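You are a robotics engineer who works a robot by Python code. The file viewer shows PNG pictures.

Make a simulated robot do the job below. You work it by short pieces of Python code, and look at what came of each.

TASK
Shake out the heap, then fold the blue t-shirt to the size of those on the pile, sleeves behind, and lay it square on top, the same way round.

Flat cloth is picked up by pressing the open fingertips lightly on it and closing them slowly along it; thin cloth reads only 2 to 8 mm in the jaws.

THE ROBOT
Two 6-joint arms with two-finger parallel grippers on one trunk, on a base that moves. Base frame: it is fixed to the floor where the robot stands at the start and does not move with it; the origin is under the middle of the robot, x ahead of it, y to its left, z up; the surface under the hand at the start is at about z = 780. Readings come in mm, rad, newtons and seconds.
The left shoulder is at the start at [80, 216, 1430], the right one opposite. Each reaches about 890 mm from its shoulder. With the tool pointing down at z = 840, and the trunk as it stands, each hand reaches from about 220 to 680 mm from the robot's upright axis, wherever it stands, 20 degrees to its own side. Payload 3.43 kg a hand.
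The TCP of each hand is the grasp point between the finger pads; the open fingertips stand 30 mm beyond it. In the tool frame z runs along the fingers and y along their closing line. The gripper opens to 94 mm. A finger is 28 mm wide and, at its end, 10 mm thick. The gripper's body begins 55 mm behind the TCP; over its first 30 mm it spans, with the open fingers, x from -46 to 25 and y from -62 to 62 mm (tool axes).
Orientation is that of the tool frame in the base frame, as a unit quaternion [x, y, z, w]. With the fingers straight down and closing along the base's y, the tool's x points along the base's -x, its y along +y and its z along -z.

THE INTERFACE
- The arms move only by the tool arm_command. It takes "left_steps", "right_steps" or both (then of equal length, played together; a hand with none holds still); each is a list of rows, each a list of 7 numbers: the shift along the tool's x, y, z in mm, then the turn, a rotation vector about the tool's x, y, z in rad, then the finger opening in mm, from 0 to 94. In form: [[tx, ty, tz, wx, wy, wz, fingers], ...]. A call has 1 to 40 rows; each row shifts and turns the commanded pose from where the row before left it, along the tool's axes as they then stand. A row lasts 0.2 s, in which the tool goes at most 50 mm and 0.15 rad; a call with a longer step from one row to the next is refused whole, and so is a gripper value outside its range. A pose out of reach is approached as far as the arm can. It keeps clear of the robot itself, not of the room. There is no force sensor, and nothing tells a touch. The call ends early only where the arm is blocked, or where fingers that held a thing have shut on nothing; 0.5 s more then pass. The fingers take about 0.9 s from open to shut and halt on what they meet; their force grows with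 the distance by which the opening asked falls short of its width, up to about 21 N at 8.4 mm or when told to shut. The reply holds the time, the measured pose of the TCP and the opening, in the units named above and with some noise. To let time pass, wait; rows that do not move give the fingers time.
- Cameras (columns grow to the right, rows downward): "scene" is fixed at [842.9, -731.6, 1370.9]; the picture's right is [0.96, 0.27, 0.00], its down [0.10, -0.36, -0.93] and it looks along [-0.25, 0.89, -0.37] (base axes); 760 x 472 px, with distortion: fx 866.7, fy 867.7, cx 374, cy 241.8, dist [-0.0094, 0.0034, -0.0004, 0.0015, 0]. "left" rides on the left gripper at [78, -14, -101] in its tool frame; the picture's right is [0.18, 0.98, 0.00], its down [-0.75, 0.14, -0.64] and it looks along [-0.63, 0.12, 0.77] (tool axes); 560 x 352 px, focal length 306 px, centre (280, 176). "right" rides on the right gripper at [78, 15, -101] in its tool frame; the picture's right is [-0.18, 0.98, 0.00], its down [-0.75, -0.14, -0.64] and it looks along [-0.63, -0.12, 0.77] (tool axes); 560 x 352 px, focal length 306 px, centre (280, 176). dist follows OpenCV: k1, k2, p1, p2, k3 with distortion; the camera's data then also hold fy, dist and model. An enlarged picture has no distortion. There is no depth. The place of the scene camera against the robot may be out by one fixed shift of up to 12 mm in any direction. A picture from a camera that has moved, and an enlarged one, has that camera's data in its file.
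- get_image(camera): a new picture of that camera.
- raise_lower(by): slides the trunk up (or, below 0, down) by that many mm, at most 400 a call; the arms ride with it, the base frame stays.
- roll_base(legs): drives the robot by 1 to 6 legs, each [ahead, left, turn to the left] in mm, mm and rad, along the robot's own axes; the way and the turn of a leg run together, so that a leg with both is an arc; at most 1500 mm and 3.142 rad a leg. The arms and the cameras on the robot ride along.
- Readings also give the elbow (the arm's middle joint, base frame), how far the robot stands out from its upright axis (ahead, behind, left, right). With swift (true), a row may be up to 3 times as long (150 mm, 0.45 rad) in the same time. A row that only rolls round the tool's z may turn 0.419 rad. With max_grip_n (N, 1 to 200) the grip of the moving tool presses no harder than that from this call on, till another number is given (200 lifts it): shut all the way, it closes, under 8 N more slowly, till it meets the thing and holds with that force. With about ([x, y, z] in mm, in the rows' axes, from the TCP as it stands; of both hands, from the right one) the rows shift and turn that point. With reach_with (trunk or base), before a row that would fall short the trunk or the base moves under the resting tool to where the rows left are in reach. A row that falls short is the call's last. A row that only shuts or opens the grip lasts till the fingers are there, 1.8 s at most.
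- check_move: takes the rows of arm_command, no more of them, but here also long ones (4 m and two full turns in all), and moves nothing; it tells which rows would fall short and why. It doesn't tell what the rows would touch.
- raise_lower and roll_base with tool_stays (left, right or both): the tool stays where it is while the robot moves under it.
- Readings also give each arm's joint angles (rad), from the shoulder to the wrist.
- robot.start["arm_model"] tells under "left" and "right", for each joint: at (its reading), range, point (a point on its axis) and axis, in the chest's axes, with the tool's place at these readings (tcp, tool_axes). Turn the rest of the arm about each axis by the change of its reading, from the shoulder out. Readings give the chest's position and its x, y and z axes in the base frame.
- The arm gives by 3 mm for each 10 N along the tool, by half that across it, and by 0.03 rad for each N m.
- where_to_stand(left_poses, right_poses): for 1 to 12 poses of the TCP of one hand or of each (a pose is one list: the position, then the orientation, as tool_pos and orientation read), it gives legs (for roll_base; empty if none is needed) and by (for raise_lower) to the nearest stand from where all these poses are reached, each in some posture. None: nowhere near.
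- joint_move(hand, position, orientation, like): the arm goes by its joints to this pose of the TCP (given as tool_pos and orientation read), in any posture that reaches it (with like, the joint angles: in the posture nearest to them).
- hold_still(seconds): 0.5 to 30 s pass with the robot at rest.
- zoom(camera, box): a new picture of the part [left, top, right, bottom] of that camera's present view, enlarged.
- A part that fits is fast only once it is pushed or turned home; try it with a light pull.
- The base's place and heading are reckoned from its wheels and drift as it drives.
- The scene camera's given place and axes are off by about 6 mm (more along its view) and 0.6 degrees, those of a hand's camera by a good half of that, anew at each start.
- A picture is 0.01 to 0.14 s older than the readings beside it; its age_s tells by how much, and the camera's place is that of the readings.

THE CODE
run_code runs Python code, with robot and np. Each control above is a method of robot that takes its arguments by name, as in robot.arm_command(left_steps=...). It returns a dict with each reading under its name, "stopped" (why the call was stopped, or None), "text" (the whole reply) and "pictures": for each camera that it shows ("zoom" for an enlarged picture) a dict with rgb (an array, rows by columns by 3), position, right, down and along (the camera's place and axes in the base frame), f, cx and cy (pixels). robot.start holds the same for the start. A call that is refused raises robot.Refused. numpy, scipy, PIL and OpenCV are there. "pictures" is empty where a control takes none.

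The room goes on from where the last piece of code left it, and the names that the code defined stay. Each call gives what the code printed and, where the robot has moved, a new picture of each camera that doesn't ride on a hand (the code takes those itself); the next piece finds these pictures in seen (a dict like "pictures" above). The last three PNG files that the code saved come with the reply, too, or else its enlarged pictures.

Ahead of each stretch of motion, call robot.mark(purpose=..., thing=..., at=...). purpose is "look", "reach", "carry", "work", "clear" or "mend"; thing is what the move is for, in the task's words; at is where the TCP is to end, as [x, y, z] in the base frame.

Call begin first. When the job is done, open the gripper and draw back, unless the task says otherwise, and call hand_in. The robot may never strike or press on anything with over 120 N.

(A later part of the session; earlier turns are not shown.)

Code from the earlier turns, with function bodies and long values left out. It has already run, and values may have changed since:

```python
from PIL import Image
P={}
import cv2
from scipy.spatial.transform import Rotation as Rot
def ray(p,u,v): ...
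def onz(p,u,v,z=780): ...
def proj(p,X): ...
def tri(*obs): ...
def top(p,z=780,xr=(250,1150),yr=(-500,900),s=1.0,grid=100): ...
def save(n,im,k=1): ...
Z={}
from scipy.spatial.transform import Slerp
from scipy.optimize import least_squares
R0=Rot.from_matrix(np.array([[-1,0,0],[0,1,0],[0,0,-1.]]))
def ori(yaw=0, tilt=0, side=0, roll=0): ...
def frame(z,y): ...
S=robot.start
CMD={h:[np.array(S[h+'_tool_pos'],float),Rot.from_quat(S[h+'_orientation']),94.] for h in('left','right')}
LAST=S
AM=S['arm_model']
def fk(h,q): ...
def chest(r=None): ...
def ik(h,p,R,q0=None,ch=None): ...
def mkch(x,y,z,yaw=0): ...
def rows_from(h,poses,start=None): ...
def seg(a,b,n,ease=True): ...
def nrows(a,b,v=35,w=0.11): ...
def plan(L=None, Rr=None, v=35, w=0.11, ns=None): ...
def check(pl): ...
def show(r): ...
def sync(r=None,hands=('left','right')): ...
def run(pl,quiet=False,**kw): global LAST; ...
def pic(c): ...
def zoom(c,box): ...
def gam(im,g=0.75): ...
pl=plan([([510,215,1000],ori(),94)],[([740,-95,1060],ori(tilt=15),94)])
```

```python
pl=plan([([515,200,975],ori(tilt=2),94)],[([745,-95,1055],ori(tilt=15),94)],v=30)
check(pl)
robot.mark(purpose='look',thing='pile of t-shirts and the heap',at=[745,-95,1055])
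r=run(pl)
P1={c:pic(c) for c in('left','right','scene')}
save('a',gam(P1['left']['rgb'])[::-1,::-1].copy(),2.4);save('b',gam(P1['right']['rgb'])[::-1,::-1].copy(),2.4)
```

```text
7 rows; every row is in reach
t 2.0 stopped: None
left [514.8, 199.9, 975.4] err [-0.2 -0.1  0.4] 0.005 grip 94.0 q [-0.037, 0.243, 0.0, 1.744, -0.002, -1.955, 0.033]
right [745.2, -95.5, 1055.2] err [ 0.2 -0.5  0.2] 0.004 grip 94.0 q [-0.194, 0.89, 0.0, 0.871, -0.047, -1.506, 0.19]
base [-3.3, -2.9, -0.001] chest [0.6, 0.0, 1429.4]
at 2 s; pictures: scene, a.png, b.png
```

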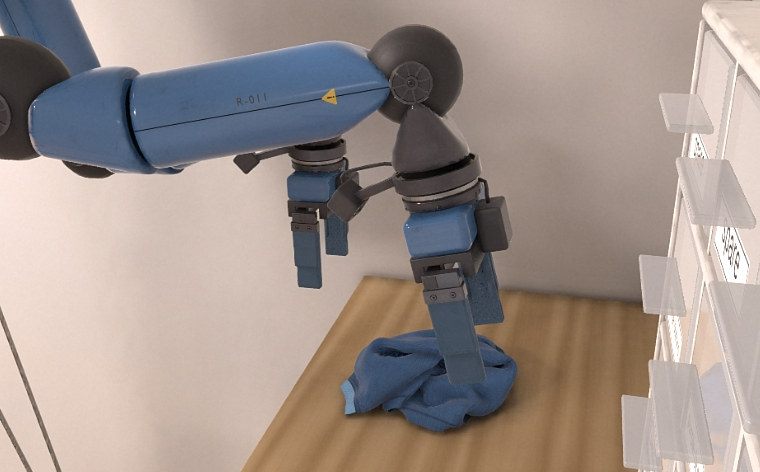

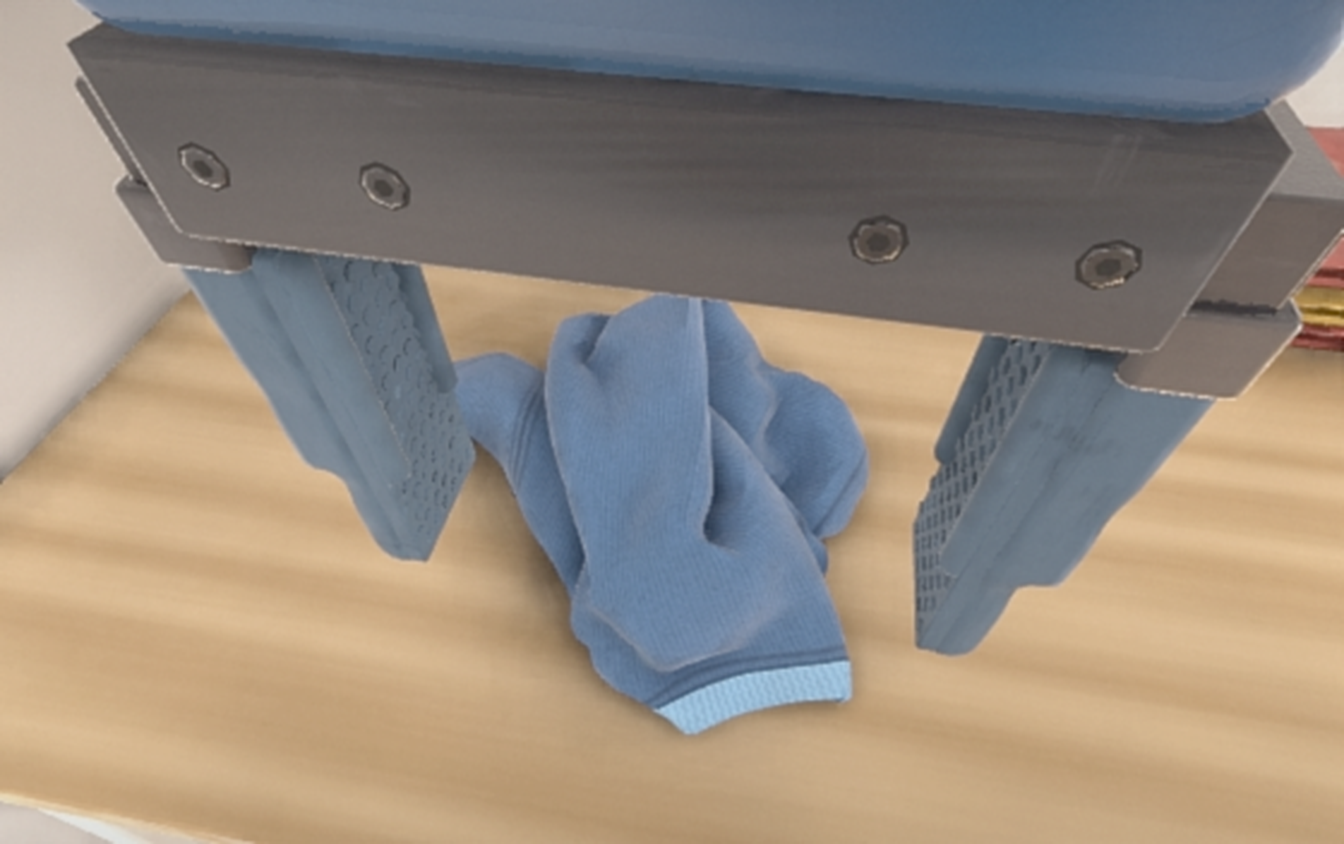

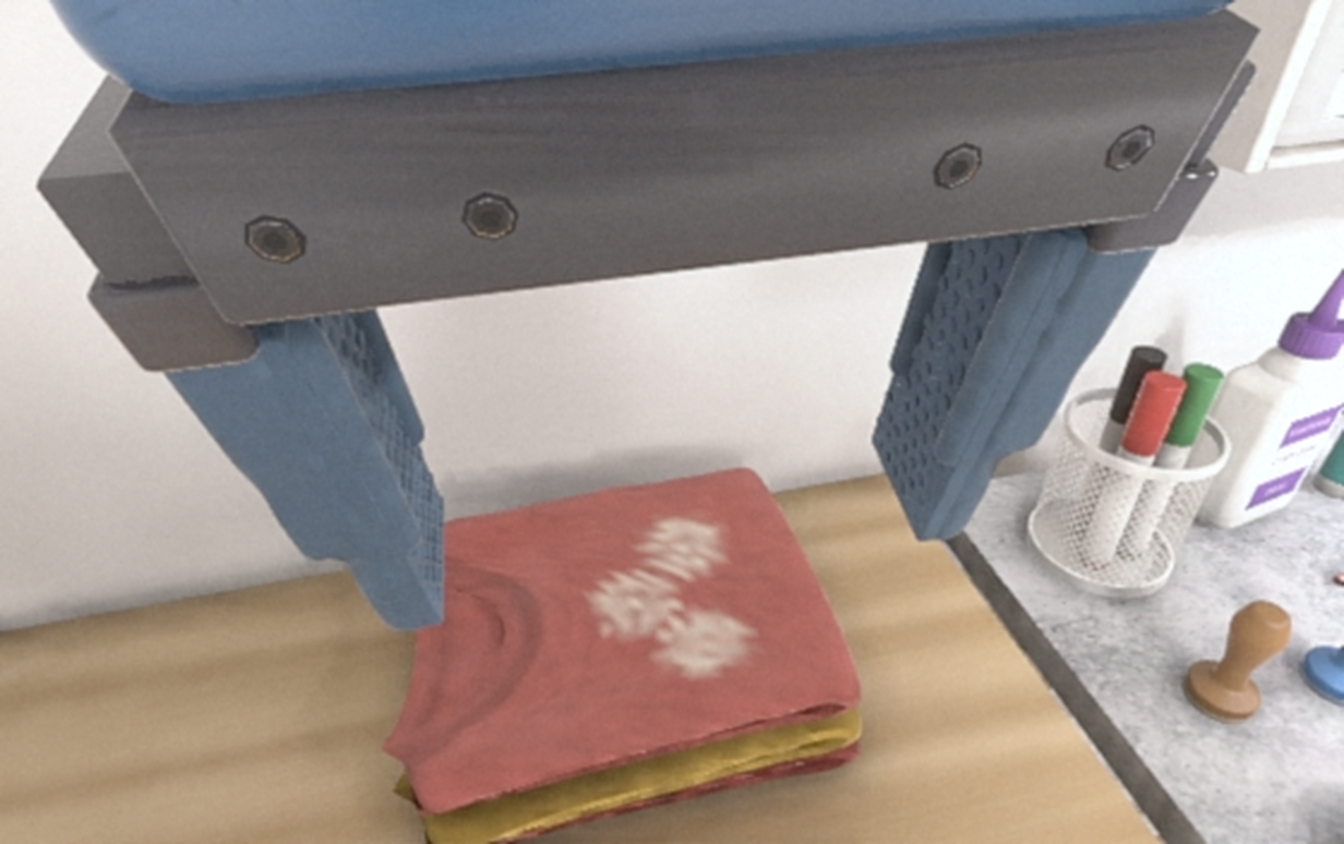

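```python
def un(X,Y,k=2.4,W=560,H=352): return (W-X/k-0.5,H-Y/k-0.5)
for n,a,b in [('tip',(1243,508),(385,748)),('nearcollar',(1100,417),(432,812)),('nearfold',(163,578),(860,697)),('ytip',(1217,403),(395,792))]:
    print(n,tri((Z['r'],a[0]/2.5-.5,a[1]/2.5-.5),(P1['right'],*un(*b))))
# table height check from rib corners
for n,a,b,c in [('rib+y',(240,68),(690,735),(143,510))]:
    print(n,tri((Z['l'],a[0]/2.5-.5,a[1]/2.5-.5),(P1['left'],*un(*b))),tri((Z['l'],a[0]/2.5-.5,a[1]/2.5-.5),(Z['s'],c[0]*760/1400,c[1]*760/1400)))
save('a',top(P1['right'],z=830,xr=(760,1060),yr=(-300,100),s=3,grid=50))
z=zoom('left',[160,20,380,250]);save('b',gam(z['rgb'])[::-1,::-1].copy(),2.5)
save('c',top(P1['left'],z=780,xr=(440,800),yr=(0,450),s=3,grid=50))
```

```text
tip (array([850.38650586,  27.94508157, 826.74596203]), [0.36298055973505255, 0.3629805597349582])
nearcollar (array([8.11082275e+02, 6.99440871e-01, 8.35142752e+02]), [0.9656741053185581, 0.9656741053185453])
nearfold (array([ 828.29851729, -187.75125195,  829.69519464]), [0.6229204918415239, 0.6229204918414617])
ytip (array([840.08937208,  27.25831793, 807.49797879]), [0.33342490847333817, 0.33342490847336925])
rib+y (array([530.62621433, 195.71309413, 782.6660563 ]), [0.44361582457041465, 0.44361582457007825]) (array([533.56935091, 192.96159602, 777.13194044]), [1.6399489694035085, 1.6399489694036868])
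at 2 s; pictures: a.png, b.png, c.png
```

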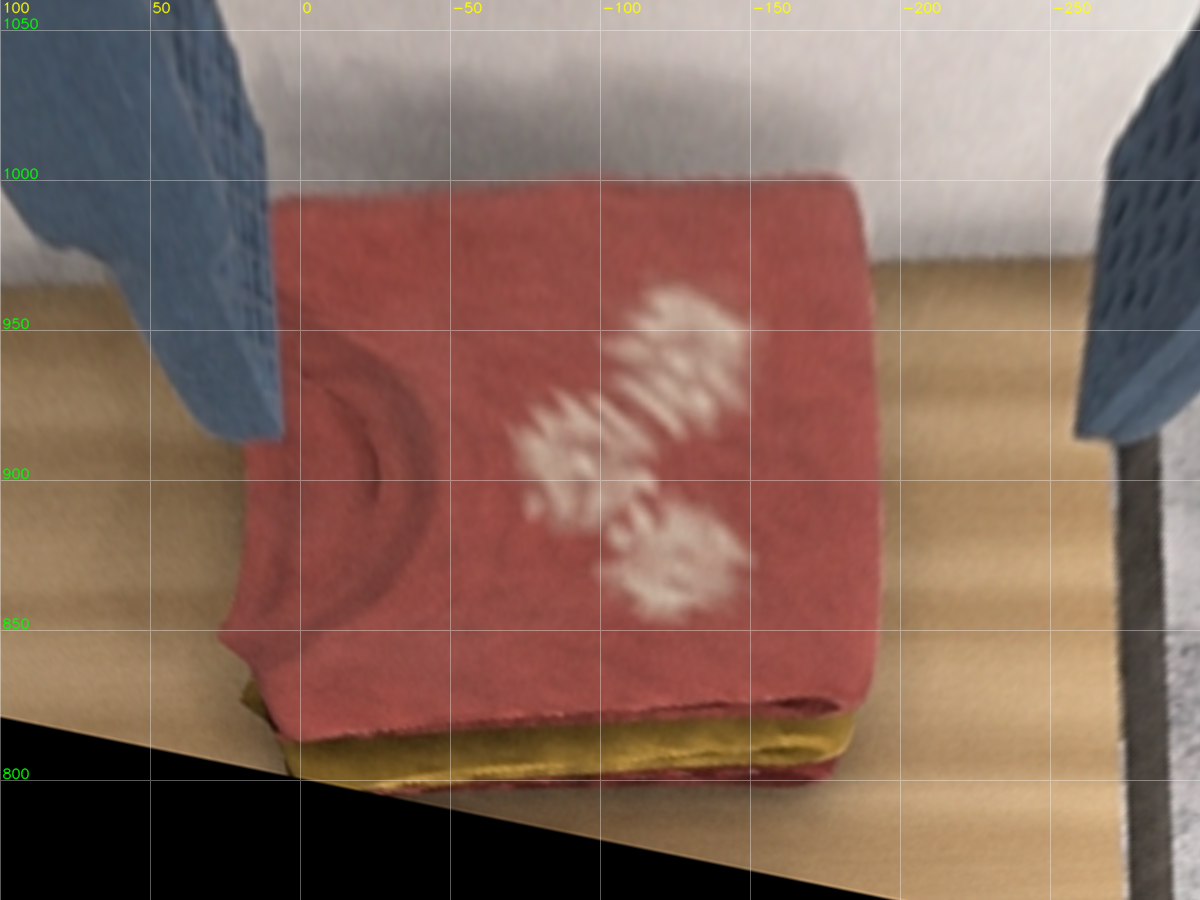

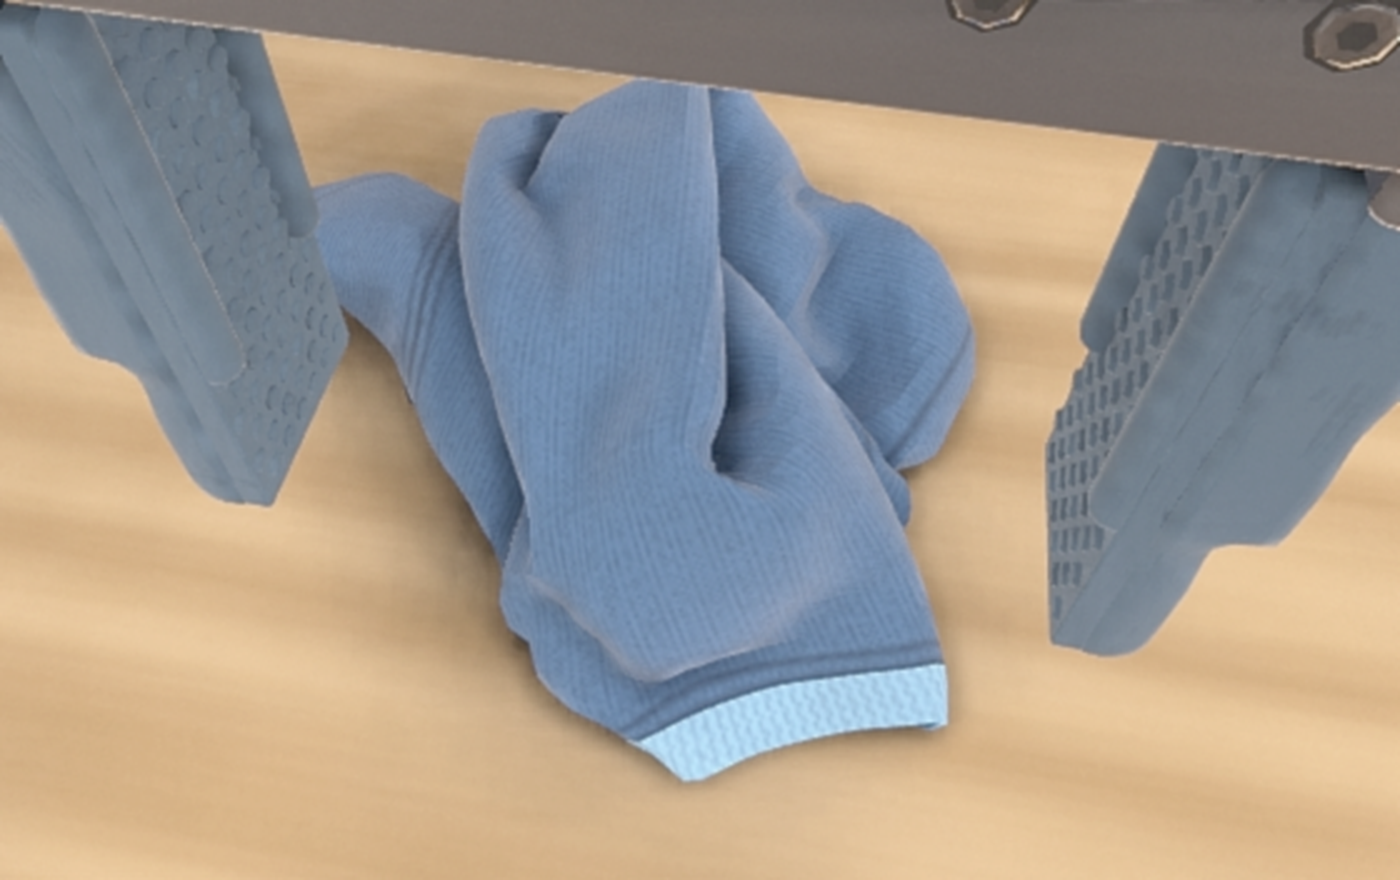

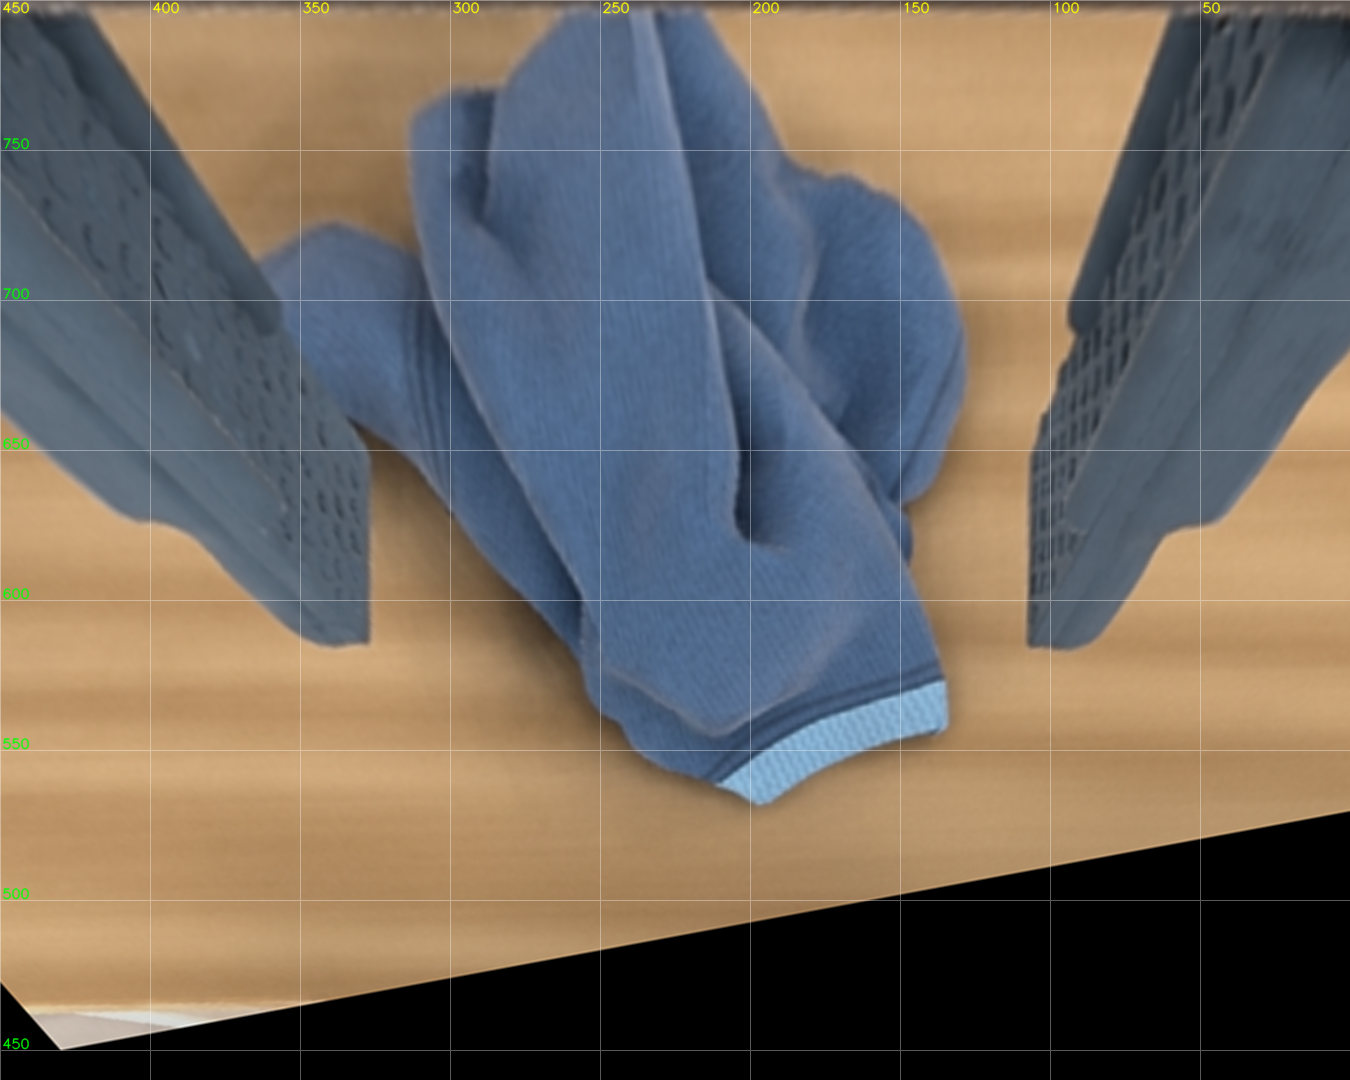

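```python
z1=z
for n,a,b in [('A',(310,110),(640,742)),('B',(415,175),(540,675)),('C',(418,210),(530,640)),('D',(470,245),(503,600)),('E',(510,315),(508,560)),('mound',(290,175),(650,680)),('slv',(820,752),(390,173))]:
    print(n,tri((Z['l'],a[0]/2.5-.5,a[1]/2.5-.5),(z1,*un(*b,k=2.5))))
z2=zoom('left',[270,40,390,170]);save('a',gam(z2['rgb'],0.8)[::-1,::-1].copy(),2.5)
z3=zoom('left',[300,130,400,220]);save('b',gam(z3['rgb'],0.8)[::-1,::-1].copy(),2.5)
```

```text
A (array([537.37367861, 209.71042432, 783.15225313]), [0.7265228467180587, 0.7265228467180925])
B (array([544.72832554, 236.38788702, 793.60099656]), [1.1901203515816516, 1.1901203515817609])
C (array([549.6551821 , 239.58041665, 801.6486497 ]), [1.1831199600966982, 1.1831199600970093])
D (array([557.99002457, 249.22256442, 800.08933129]), [2.4546917920458933, 2.4546917920460305])
E (array([575.86685259, 253.08580057, 791.53177283]), [0.1762295398152727, 0.17622953981521527])
mound (array([548.15883836, 209.18284019, 796.26817873]), [0.46226828745264165, 0.4622682874525851])
slv (array([713.98214768, 334.21597223, 791.09465114]), [0.6278614859191399, 0.6278614859187949])
at 2 s; pictures: a.png, b.png
```

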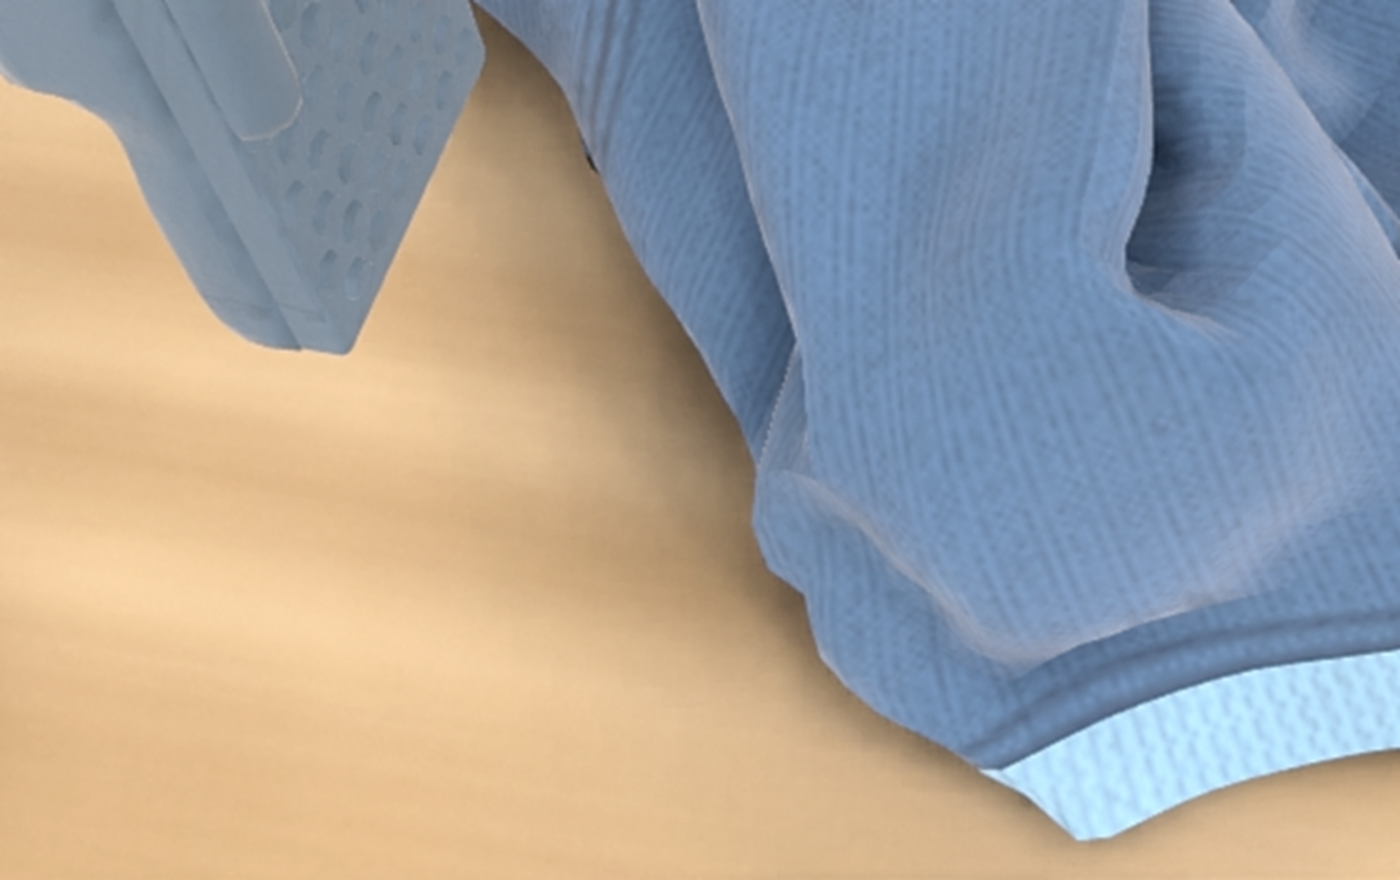

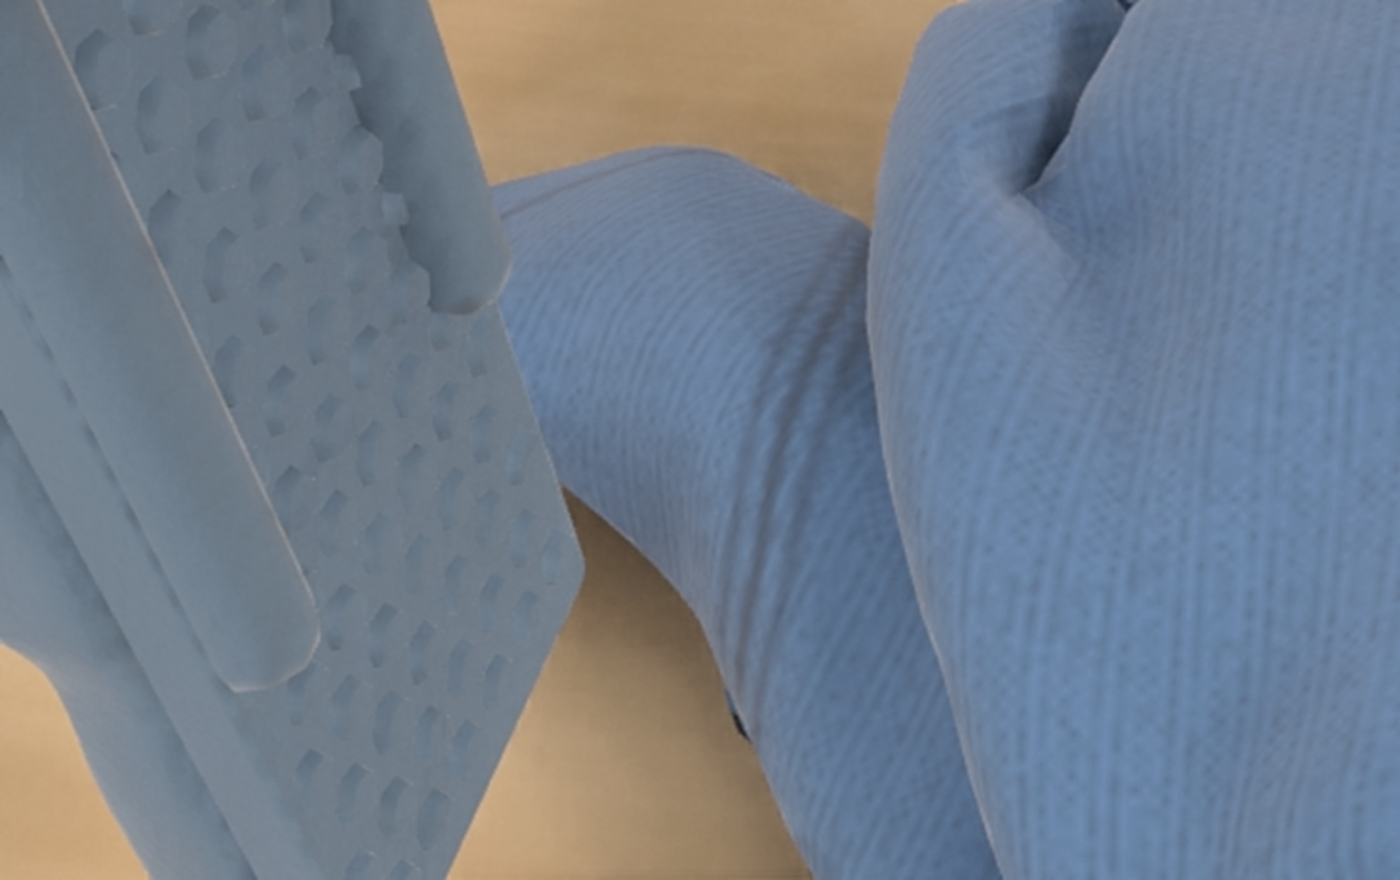

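```python
PILE=dict(c=np.array([908,-84.]),L=210,W=180,z=830,ang=3.3)
for n,a in [('armhole top',(745,730)),('edge2',(700,610)),('edge3',(565,488)),('mound edge',(880,420)),('mound edge2',(950,700))]:
    print(n,[onz(z3,*un(*a,k=2.5),zz).round(0) for zz in(790,800,820)])
pl=plan([([520,270,960],ori(yaw=-78),70)],None,v=30,w=0.12)
check(pl)
robot.mark(purpose='reach',thing='blue t-shirt, shoulder',at=[645,311,811])
r=run(pl)
p2=pic('left');save('a',gam(p2['rgb'])[::-1,::-1].copy(),2.4)
save('b',top(p2,z=795,xr=(440,800),yr=(0,450),s=3,grid=50))
```

```text
armhole top [array([623., 296., 790.]), array([616., 292., 800.]), array([603., 285., 820.])]
edge2 [array([639., 307., 790.]), array([632., 303., 800.]), array([617., 294., 820.])]
edge3 [array([654., 330., 790.]), array([646., 325., 800.]), array([631., 315., 820.])]
mound edge [array([672., 295., 790.]), array([664., 291., 800.]), array([647., 283., 820.])]
mound edge2 [array([631., 274., 790.]), array([624., 271., 800.]), array([610., 265., 820.])]
12 rows; every row is in reach
t 4.8 stopped: None
left [520.2, 270.4, 960.1] err [0.2 0.4 0.1] 0.005 grip 70.0 q [0.126, 0.271, 0.0, 1.653, 0.002, -1.925, -1.489]
right [744.9, -95.2, 1054.9] err [-0.1 -0.2 -0.1] 0.004 grip 94.0 q [-0.194, 0.888, 0.0, 0.871, -0.049, -1.506, 0.19]
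base [-3.3, -2.9, -0.001] chest [0.5, 0.0, 1429.4]
at 5 s; pictures: scene, a.png, b.png
```

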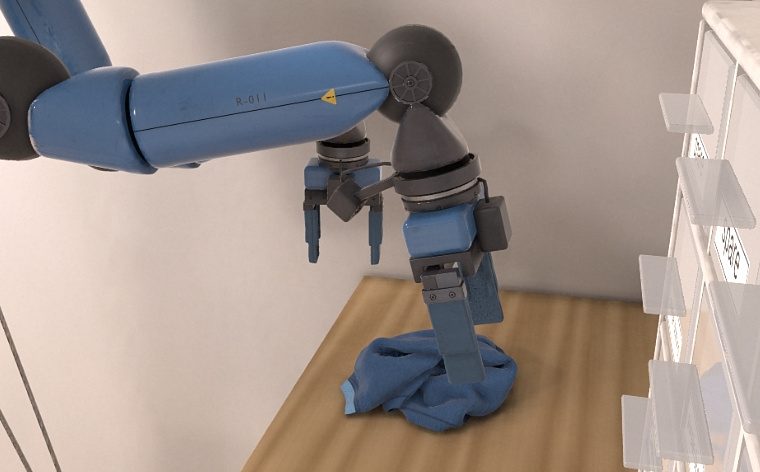

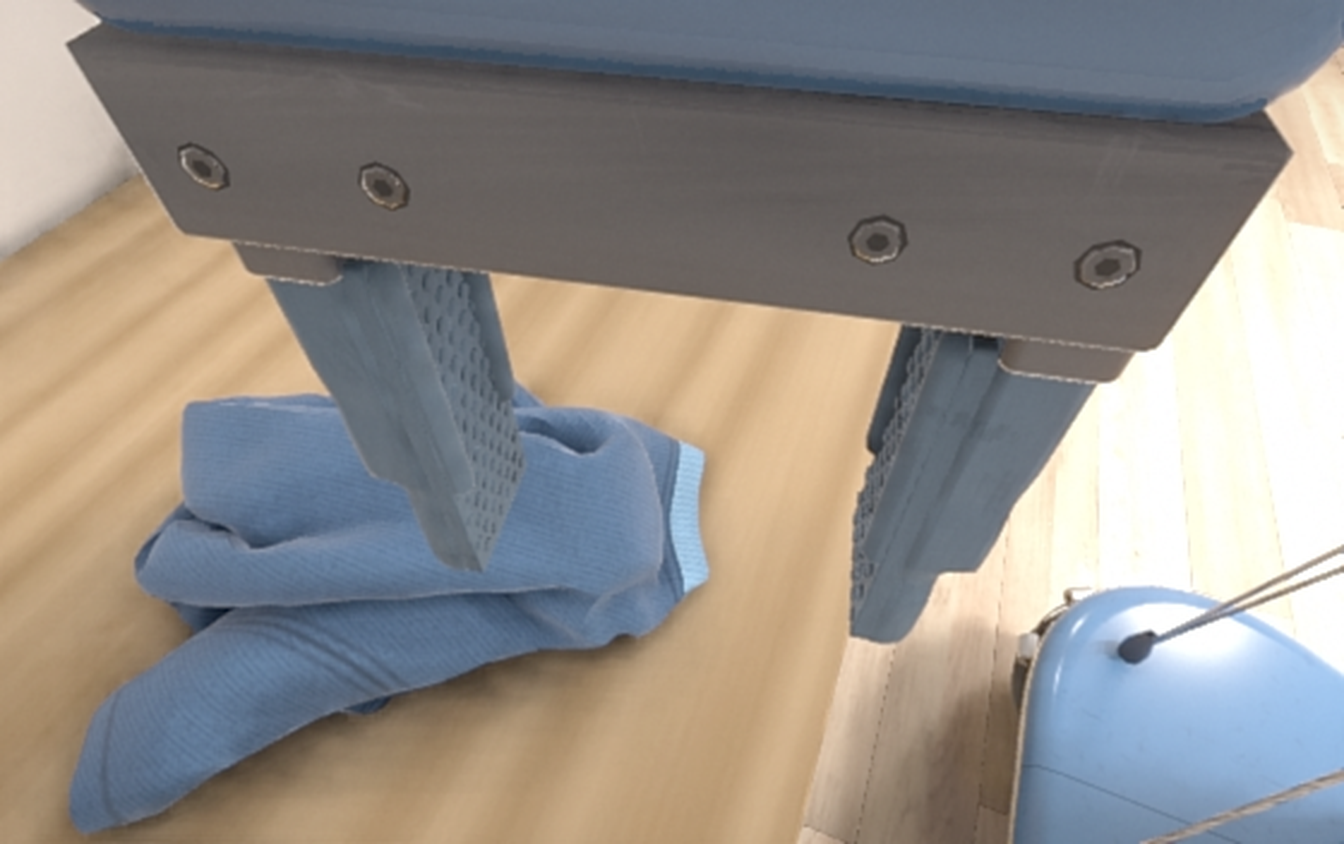

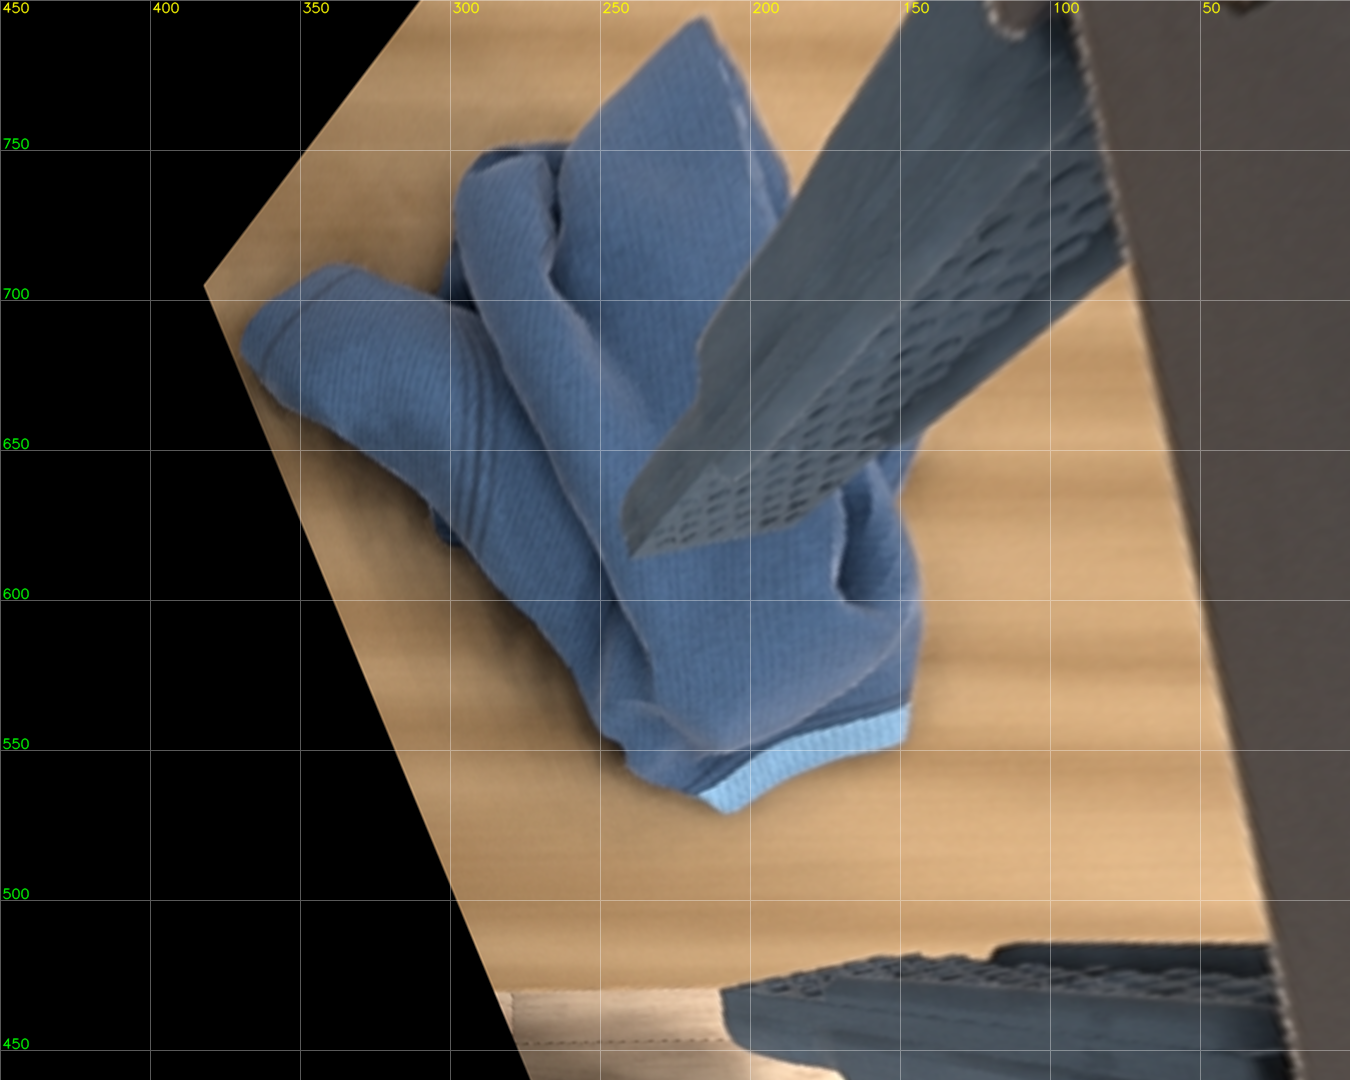

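```python
for zz in (0,150,250,350): print(zz,[onz(p2,*un(*a),zz).round(0) for a in[(1010,835),(1020,700),(1020,640),(1075,592),(1135,648)]])
z4=zoom('left',[360,0,540,130]);save('a',gam(z4['rgb'],0.7)[::-1,::-1].copy(),2.5)
print('armhole',tri((z3,*un(745,730,k=2.5)),(p2,*un(400,692))))
print('armhole far',tri((z3,*un(860,225,k=2.5)),(p2,*un(235,612))))
print('tip',tri((Z['l'],920/2.5,697/2.5),(p2,*un(85,830))))
print('hemline far',tri((z3,*un(680,148,k=2.5)),(p2,*un(118,693))))
save('b',gam(zoom('left',[0,0,200,180])['rgb'],1.2)[::-1,::-1].copy(),2)
```

```text
0 [array([161.,  -7.,   0.]), array([ 166., -190.,    0.]), array([ 174., -284.,    0.]), array([ 101., -400.,    0.]), array([  13., -337.,    0.])]
150 [array([207.,  43., 150.]), array([ 211., -115.,  150.]), array([ 219., -195.,  150.]), array([ 156., -295.,  150.]), array([  80., -241.,  150.])]
250 [array([238.,  76., 250.]), array([242., -64., 250.]), array([ 248., -136.,  250.]), array([ 193., -225.,  250.]), array([ 125., -176.,  250.])]
350 [array([269., 109., 350.]), array([272., -14., 350.]), array([278., -77., 350.]), array([ 229., -154.,  350.]), array([ 170., -112.,  350.])]
armhole (array([616.1502939 , 293.24021453, 797.76846353]), [1.2003319770184875, 1.2003319770184064])
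armhole far (array([677.95904063, 295.86832025, 817.91411557]), [1.0820530129598074, 1.0820530129597261])
tip (array([676.46220913, 367.30284487, 802.12713551]), [1.8574336402060858, 1.8574336402059528])
hemline far (array([707.73274085, 332.40865872, 798.26176963]), [0.1334859303696633, 0.13348593036969772])
at 5 s; pictures: a.png, b.png
```

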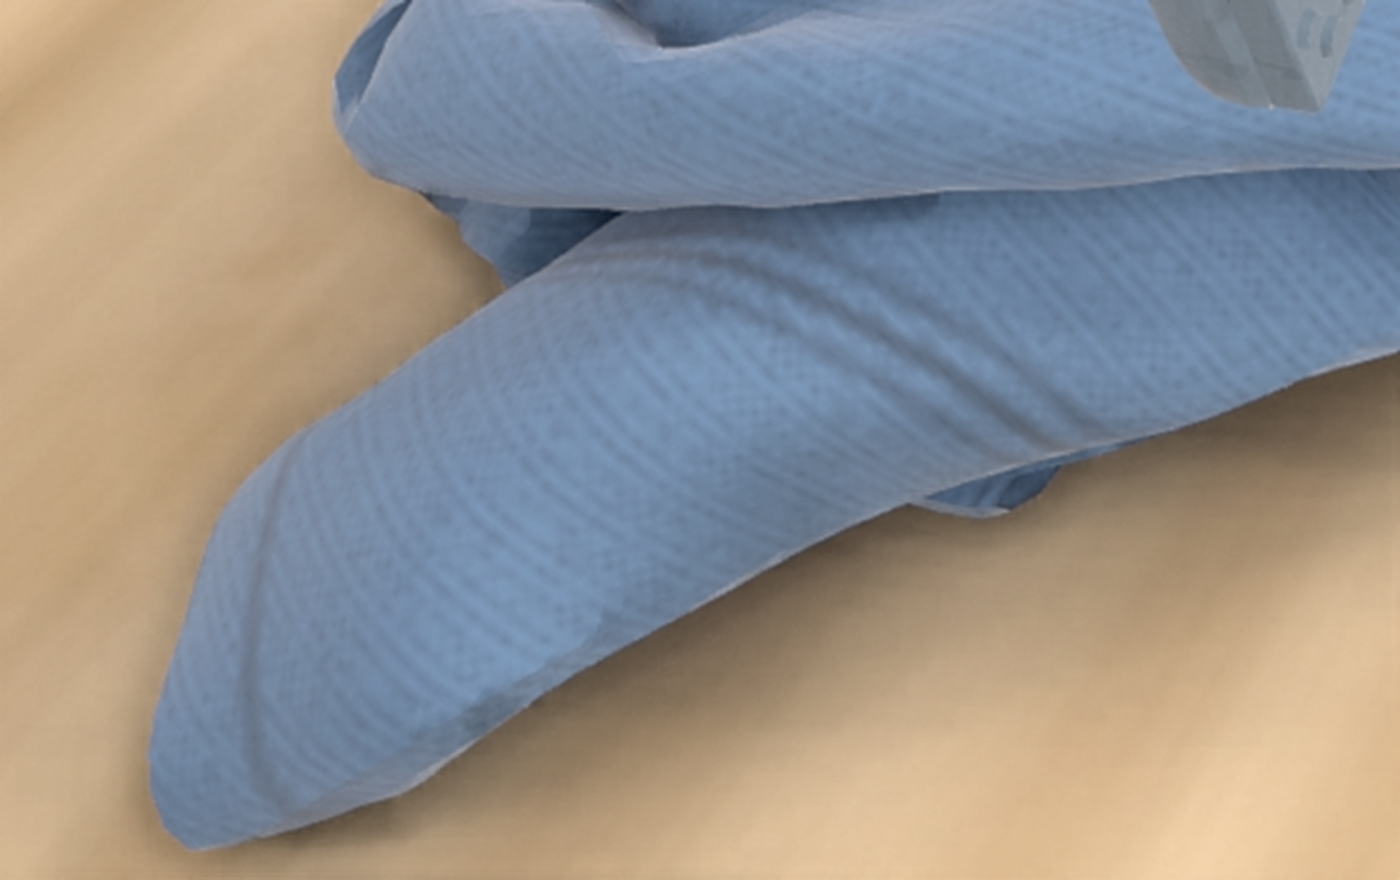

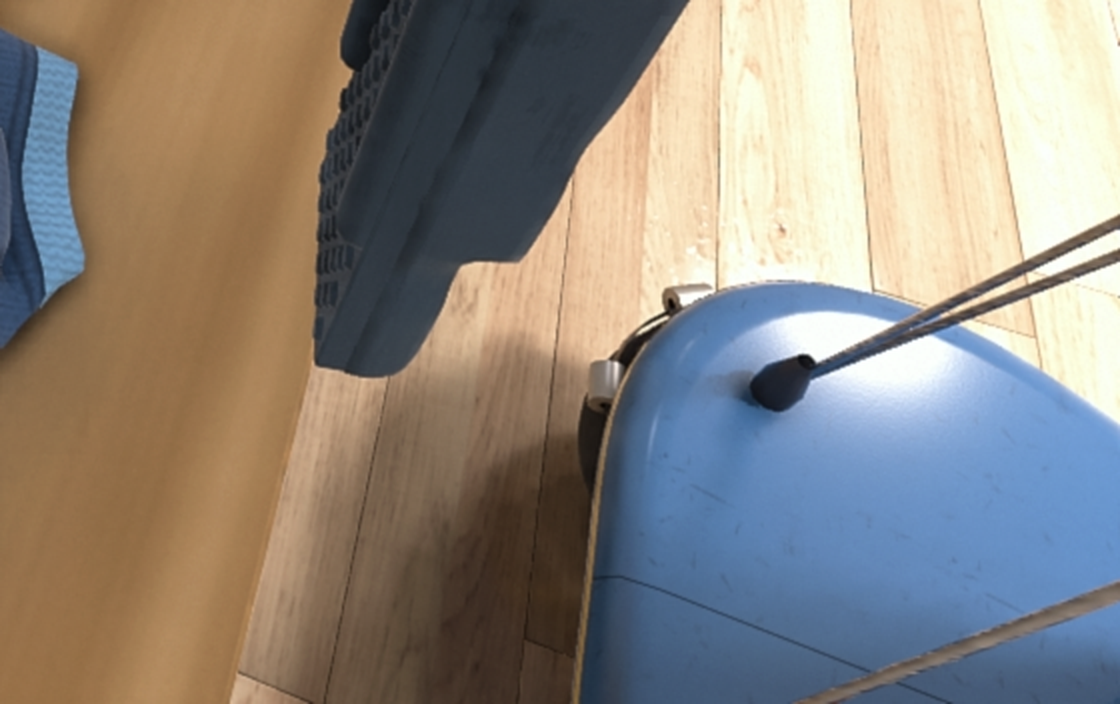

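```python
for a in[(915,503),(985,517),(1040,497),(900,505),(700,608),(410,790)]: print([onz(z4,*un(*a,k=2.5),zz).round(0) for zz in(782,790,800)])
def base(legs,**kw):
    global LAST
    r=robot.roll_base(legs=legs,**kw);LAST=r;sync(r);show(r);print(r['stands out']);return r
def trunk(by,**kw):
    global LAST
    r=robot.raise_lower(by=by,**kw);LAST=r;sync(r);show(r);return r
robot.mark(purpose='reach',thing='blue t-shirt, shoulder',at=[648,322,813])
r=base([[130,50,0]])
p3=pic('left');save('b',gam(p3['rgb'])[::-1,::-1].copy(),2.4)
save('a',top(p3,z=795,xr=(500,800),yr=(100,400),s=4,grid=25))
```

```text
[array([639., 305., 782.]), array([635., 306., 790.]), array([630., 308., 800.])]
[array([629., 303., 782.]), array([625., 304., 790.]), array([620., 306., 800.])]
[array([624., 298., 782.]), array([620., 299., 790.]), array([616., 301., 800.])]
[array([641., 306., 782.]), array([636., 307., 790.]), array([631., 308., 800.])]
[array([656., 326., 782.]), array([651., 327., 790.]), array([645., 327., 800.])]
[array([674., 356., 782.]), array([668., 356., 790.]), array([662., 356., 800.])]
t 7.3 stopped: None
left [646.5, 319.0, 959.7] err [0. 0. 0.] 0.0 grip 70.0 q [0.124, 0.271, 0.0, 1.653, 0.002, -1.925, -1.485]
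right [871.2, -46.3, 1054.3] err [0. 0. 0.] 0.0 grip 94.0 q [-0.194, 0.888, 0.0, 0.871, -0.049, -1.506, 0.192]
base [123.8, 47.4, 0.002] chest [127.1, 49.0, 1429.4]
[780.0, 390.0, 370.0, 360.0]
at 7 s; pictures: scene, b.png, a.png
```

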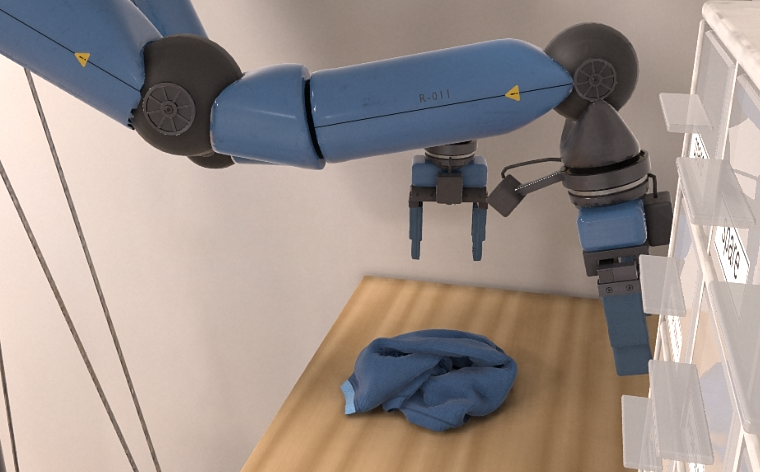

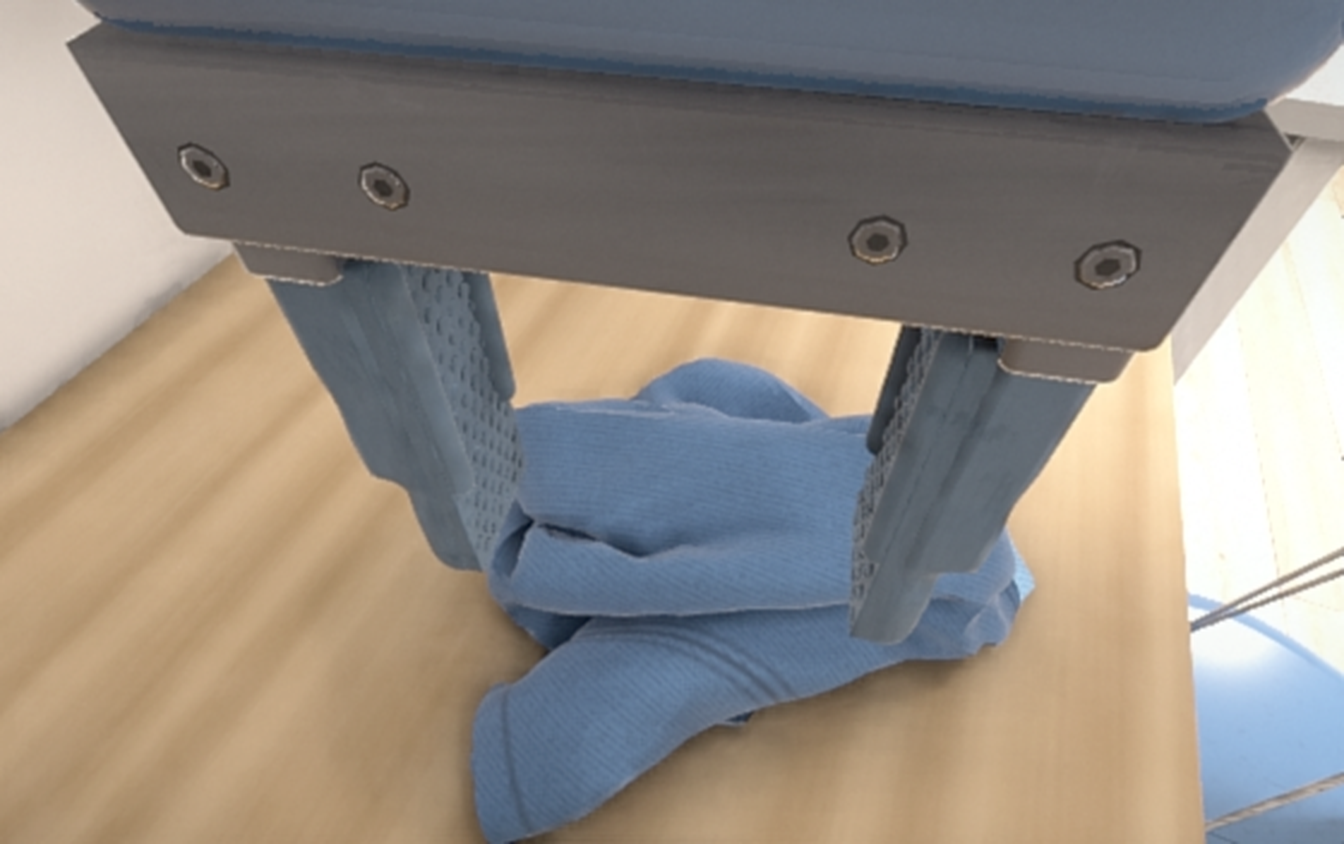

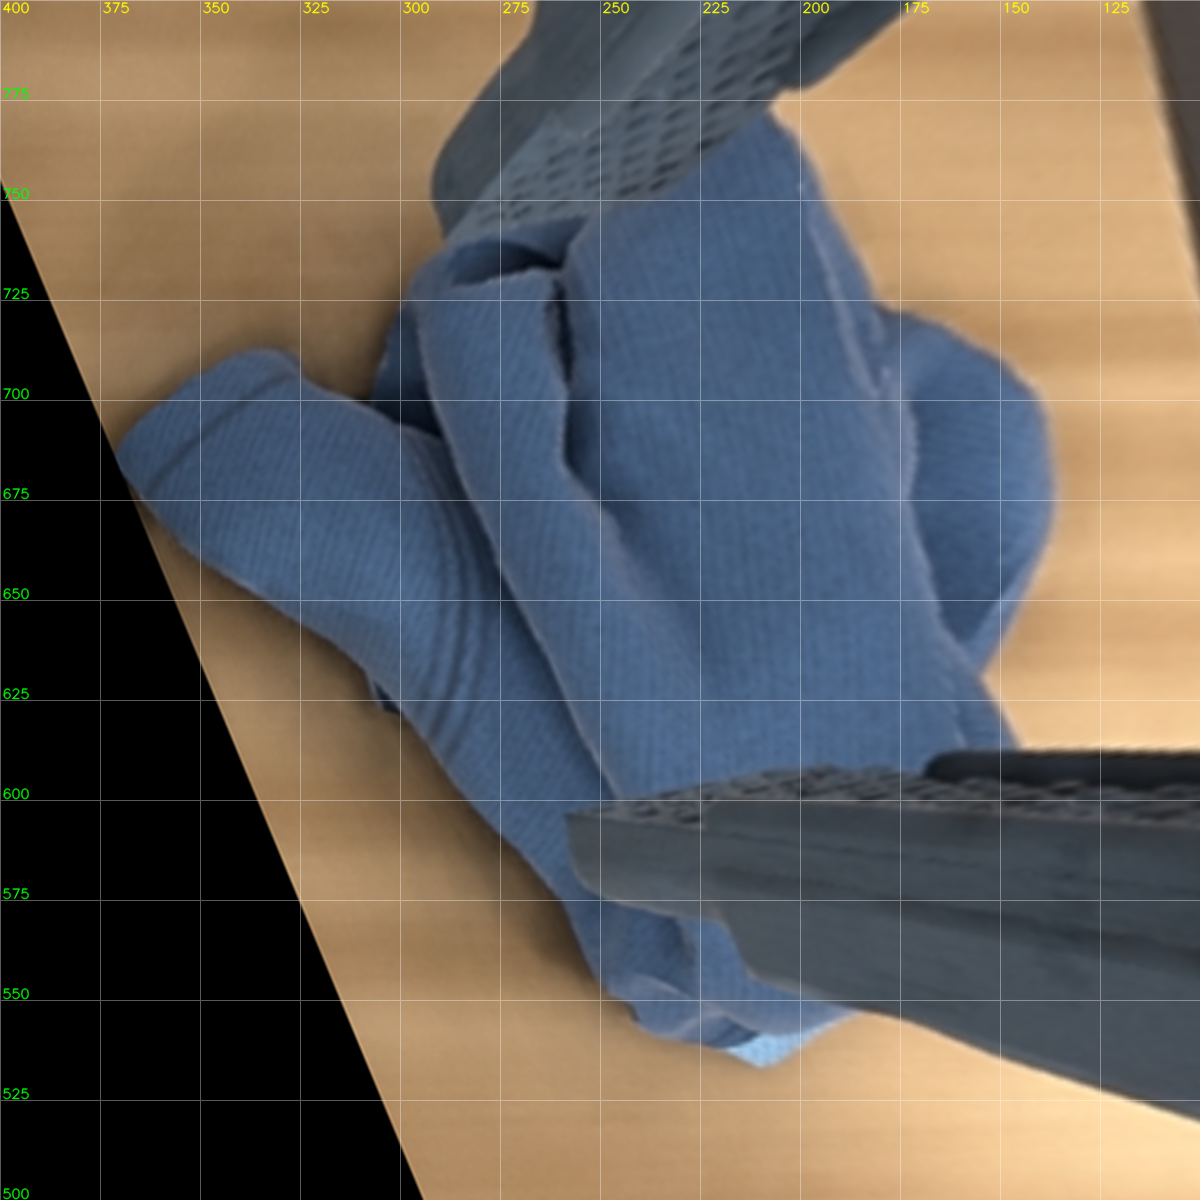

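```python
for pos,R in [([720,280,1340],ori(tilt=60,roll=-90,yaw=-15)),([720,280,1340],ori(tilt=70,roll=-90,yaw=-30)),([690,290,1100],ori(tilt=30,roll=-90,yaw=-10)),([680,260,1340],ori(tilt=70,roll=-90,yaw=-45))]:
    q,e,pts=ik('left',pos,R);print(q.round(2),round(e,1),pts[3].round(0),pts[5].round(0))
for pos,R in [([520,20,1060],ori(tilt=55,yaw=45)),([540,-20,1060],ori(tilt=55,yaw=55))]:
    q,e,pts=ik('right',pos,R);print(q.round(2),round(e,1),pts[3].round(0),pts[5].round(0))
Rg=ori(yaw=-85)
pl=plan([([650,323,850],Rg,56),([650,323,813],Rg,56)],[([660,-20,1060],ori(tilt=40,yaw=30),94),([530,0,1060],ori(tilt=55,yaw=48),94)],v=35)
check(pl)
```

```text
[ 0.18  0.58  0.    2.3   0.39 -1.85 -1.69] 0.0 [ 432.  305. 1146.] [ 549.  326. 1443.]
[ 0.31  0.51  0.    2.24  0.77 -1.65 -1.86] 0.0 [ 405.  328. 1131.] [ 553.  376. 1410.]
[ 0.11  0.26  0.    2.07  0.15 -1.81 -1.79] 0.0 [ 333.  279. 1088.] [ 589.  308. 1278.]
[ 0.37  0.51  0.    2.25  1.06 -1.75 -1.93] 0.0 [ 400.  340. 1130.] [ 544.  396. 1410.]
[-0.34 -0.37  0.    2.38  0.4  -1.12 -0.45] 0.0 [ 114. -199. 1079.] [ 401.  -99. 1178.]
[-0.04 -0.28  0.    2.31  0.73 -1.38 -0.82] 0.0 [ 142. -169. 1071.] [ 444. -157. 1178.]
11 rows; every row is in reach
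at 7 s; pictures: scene
```

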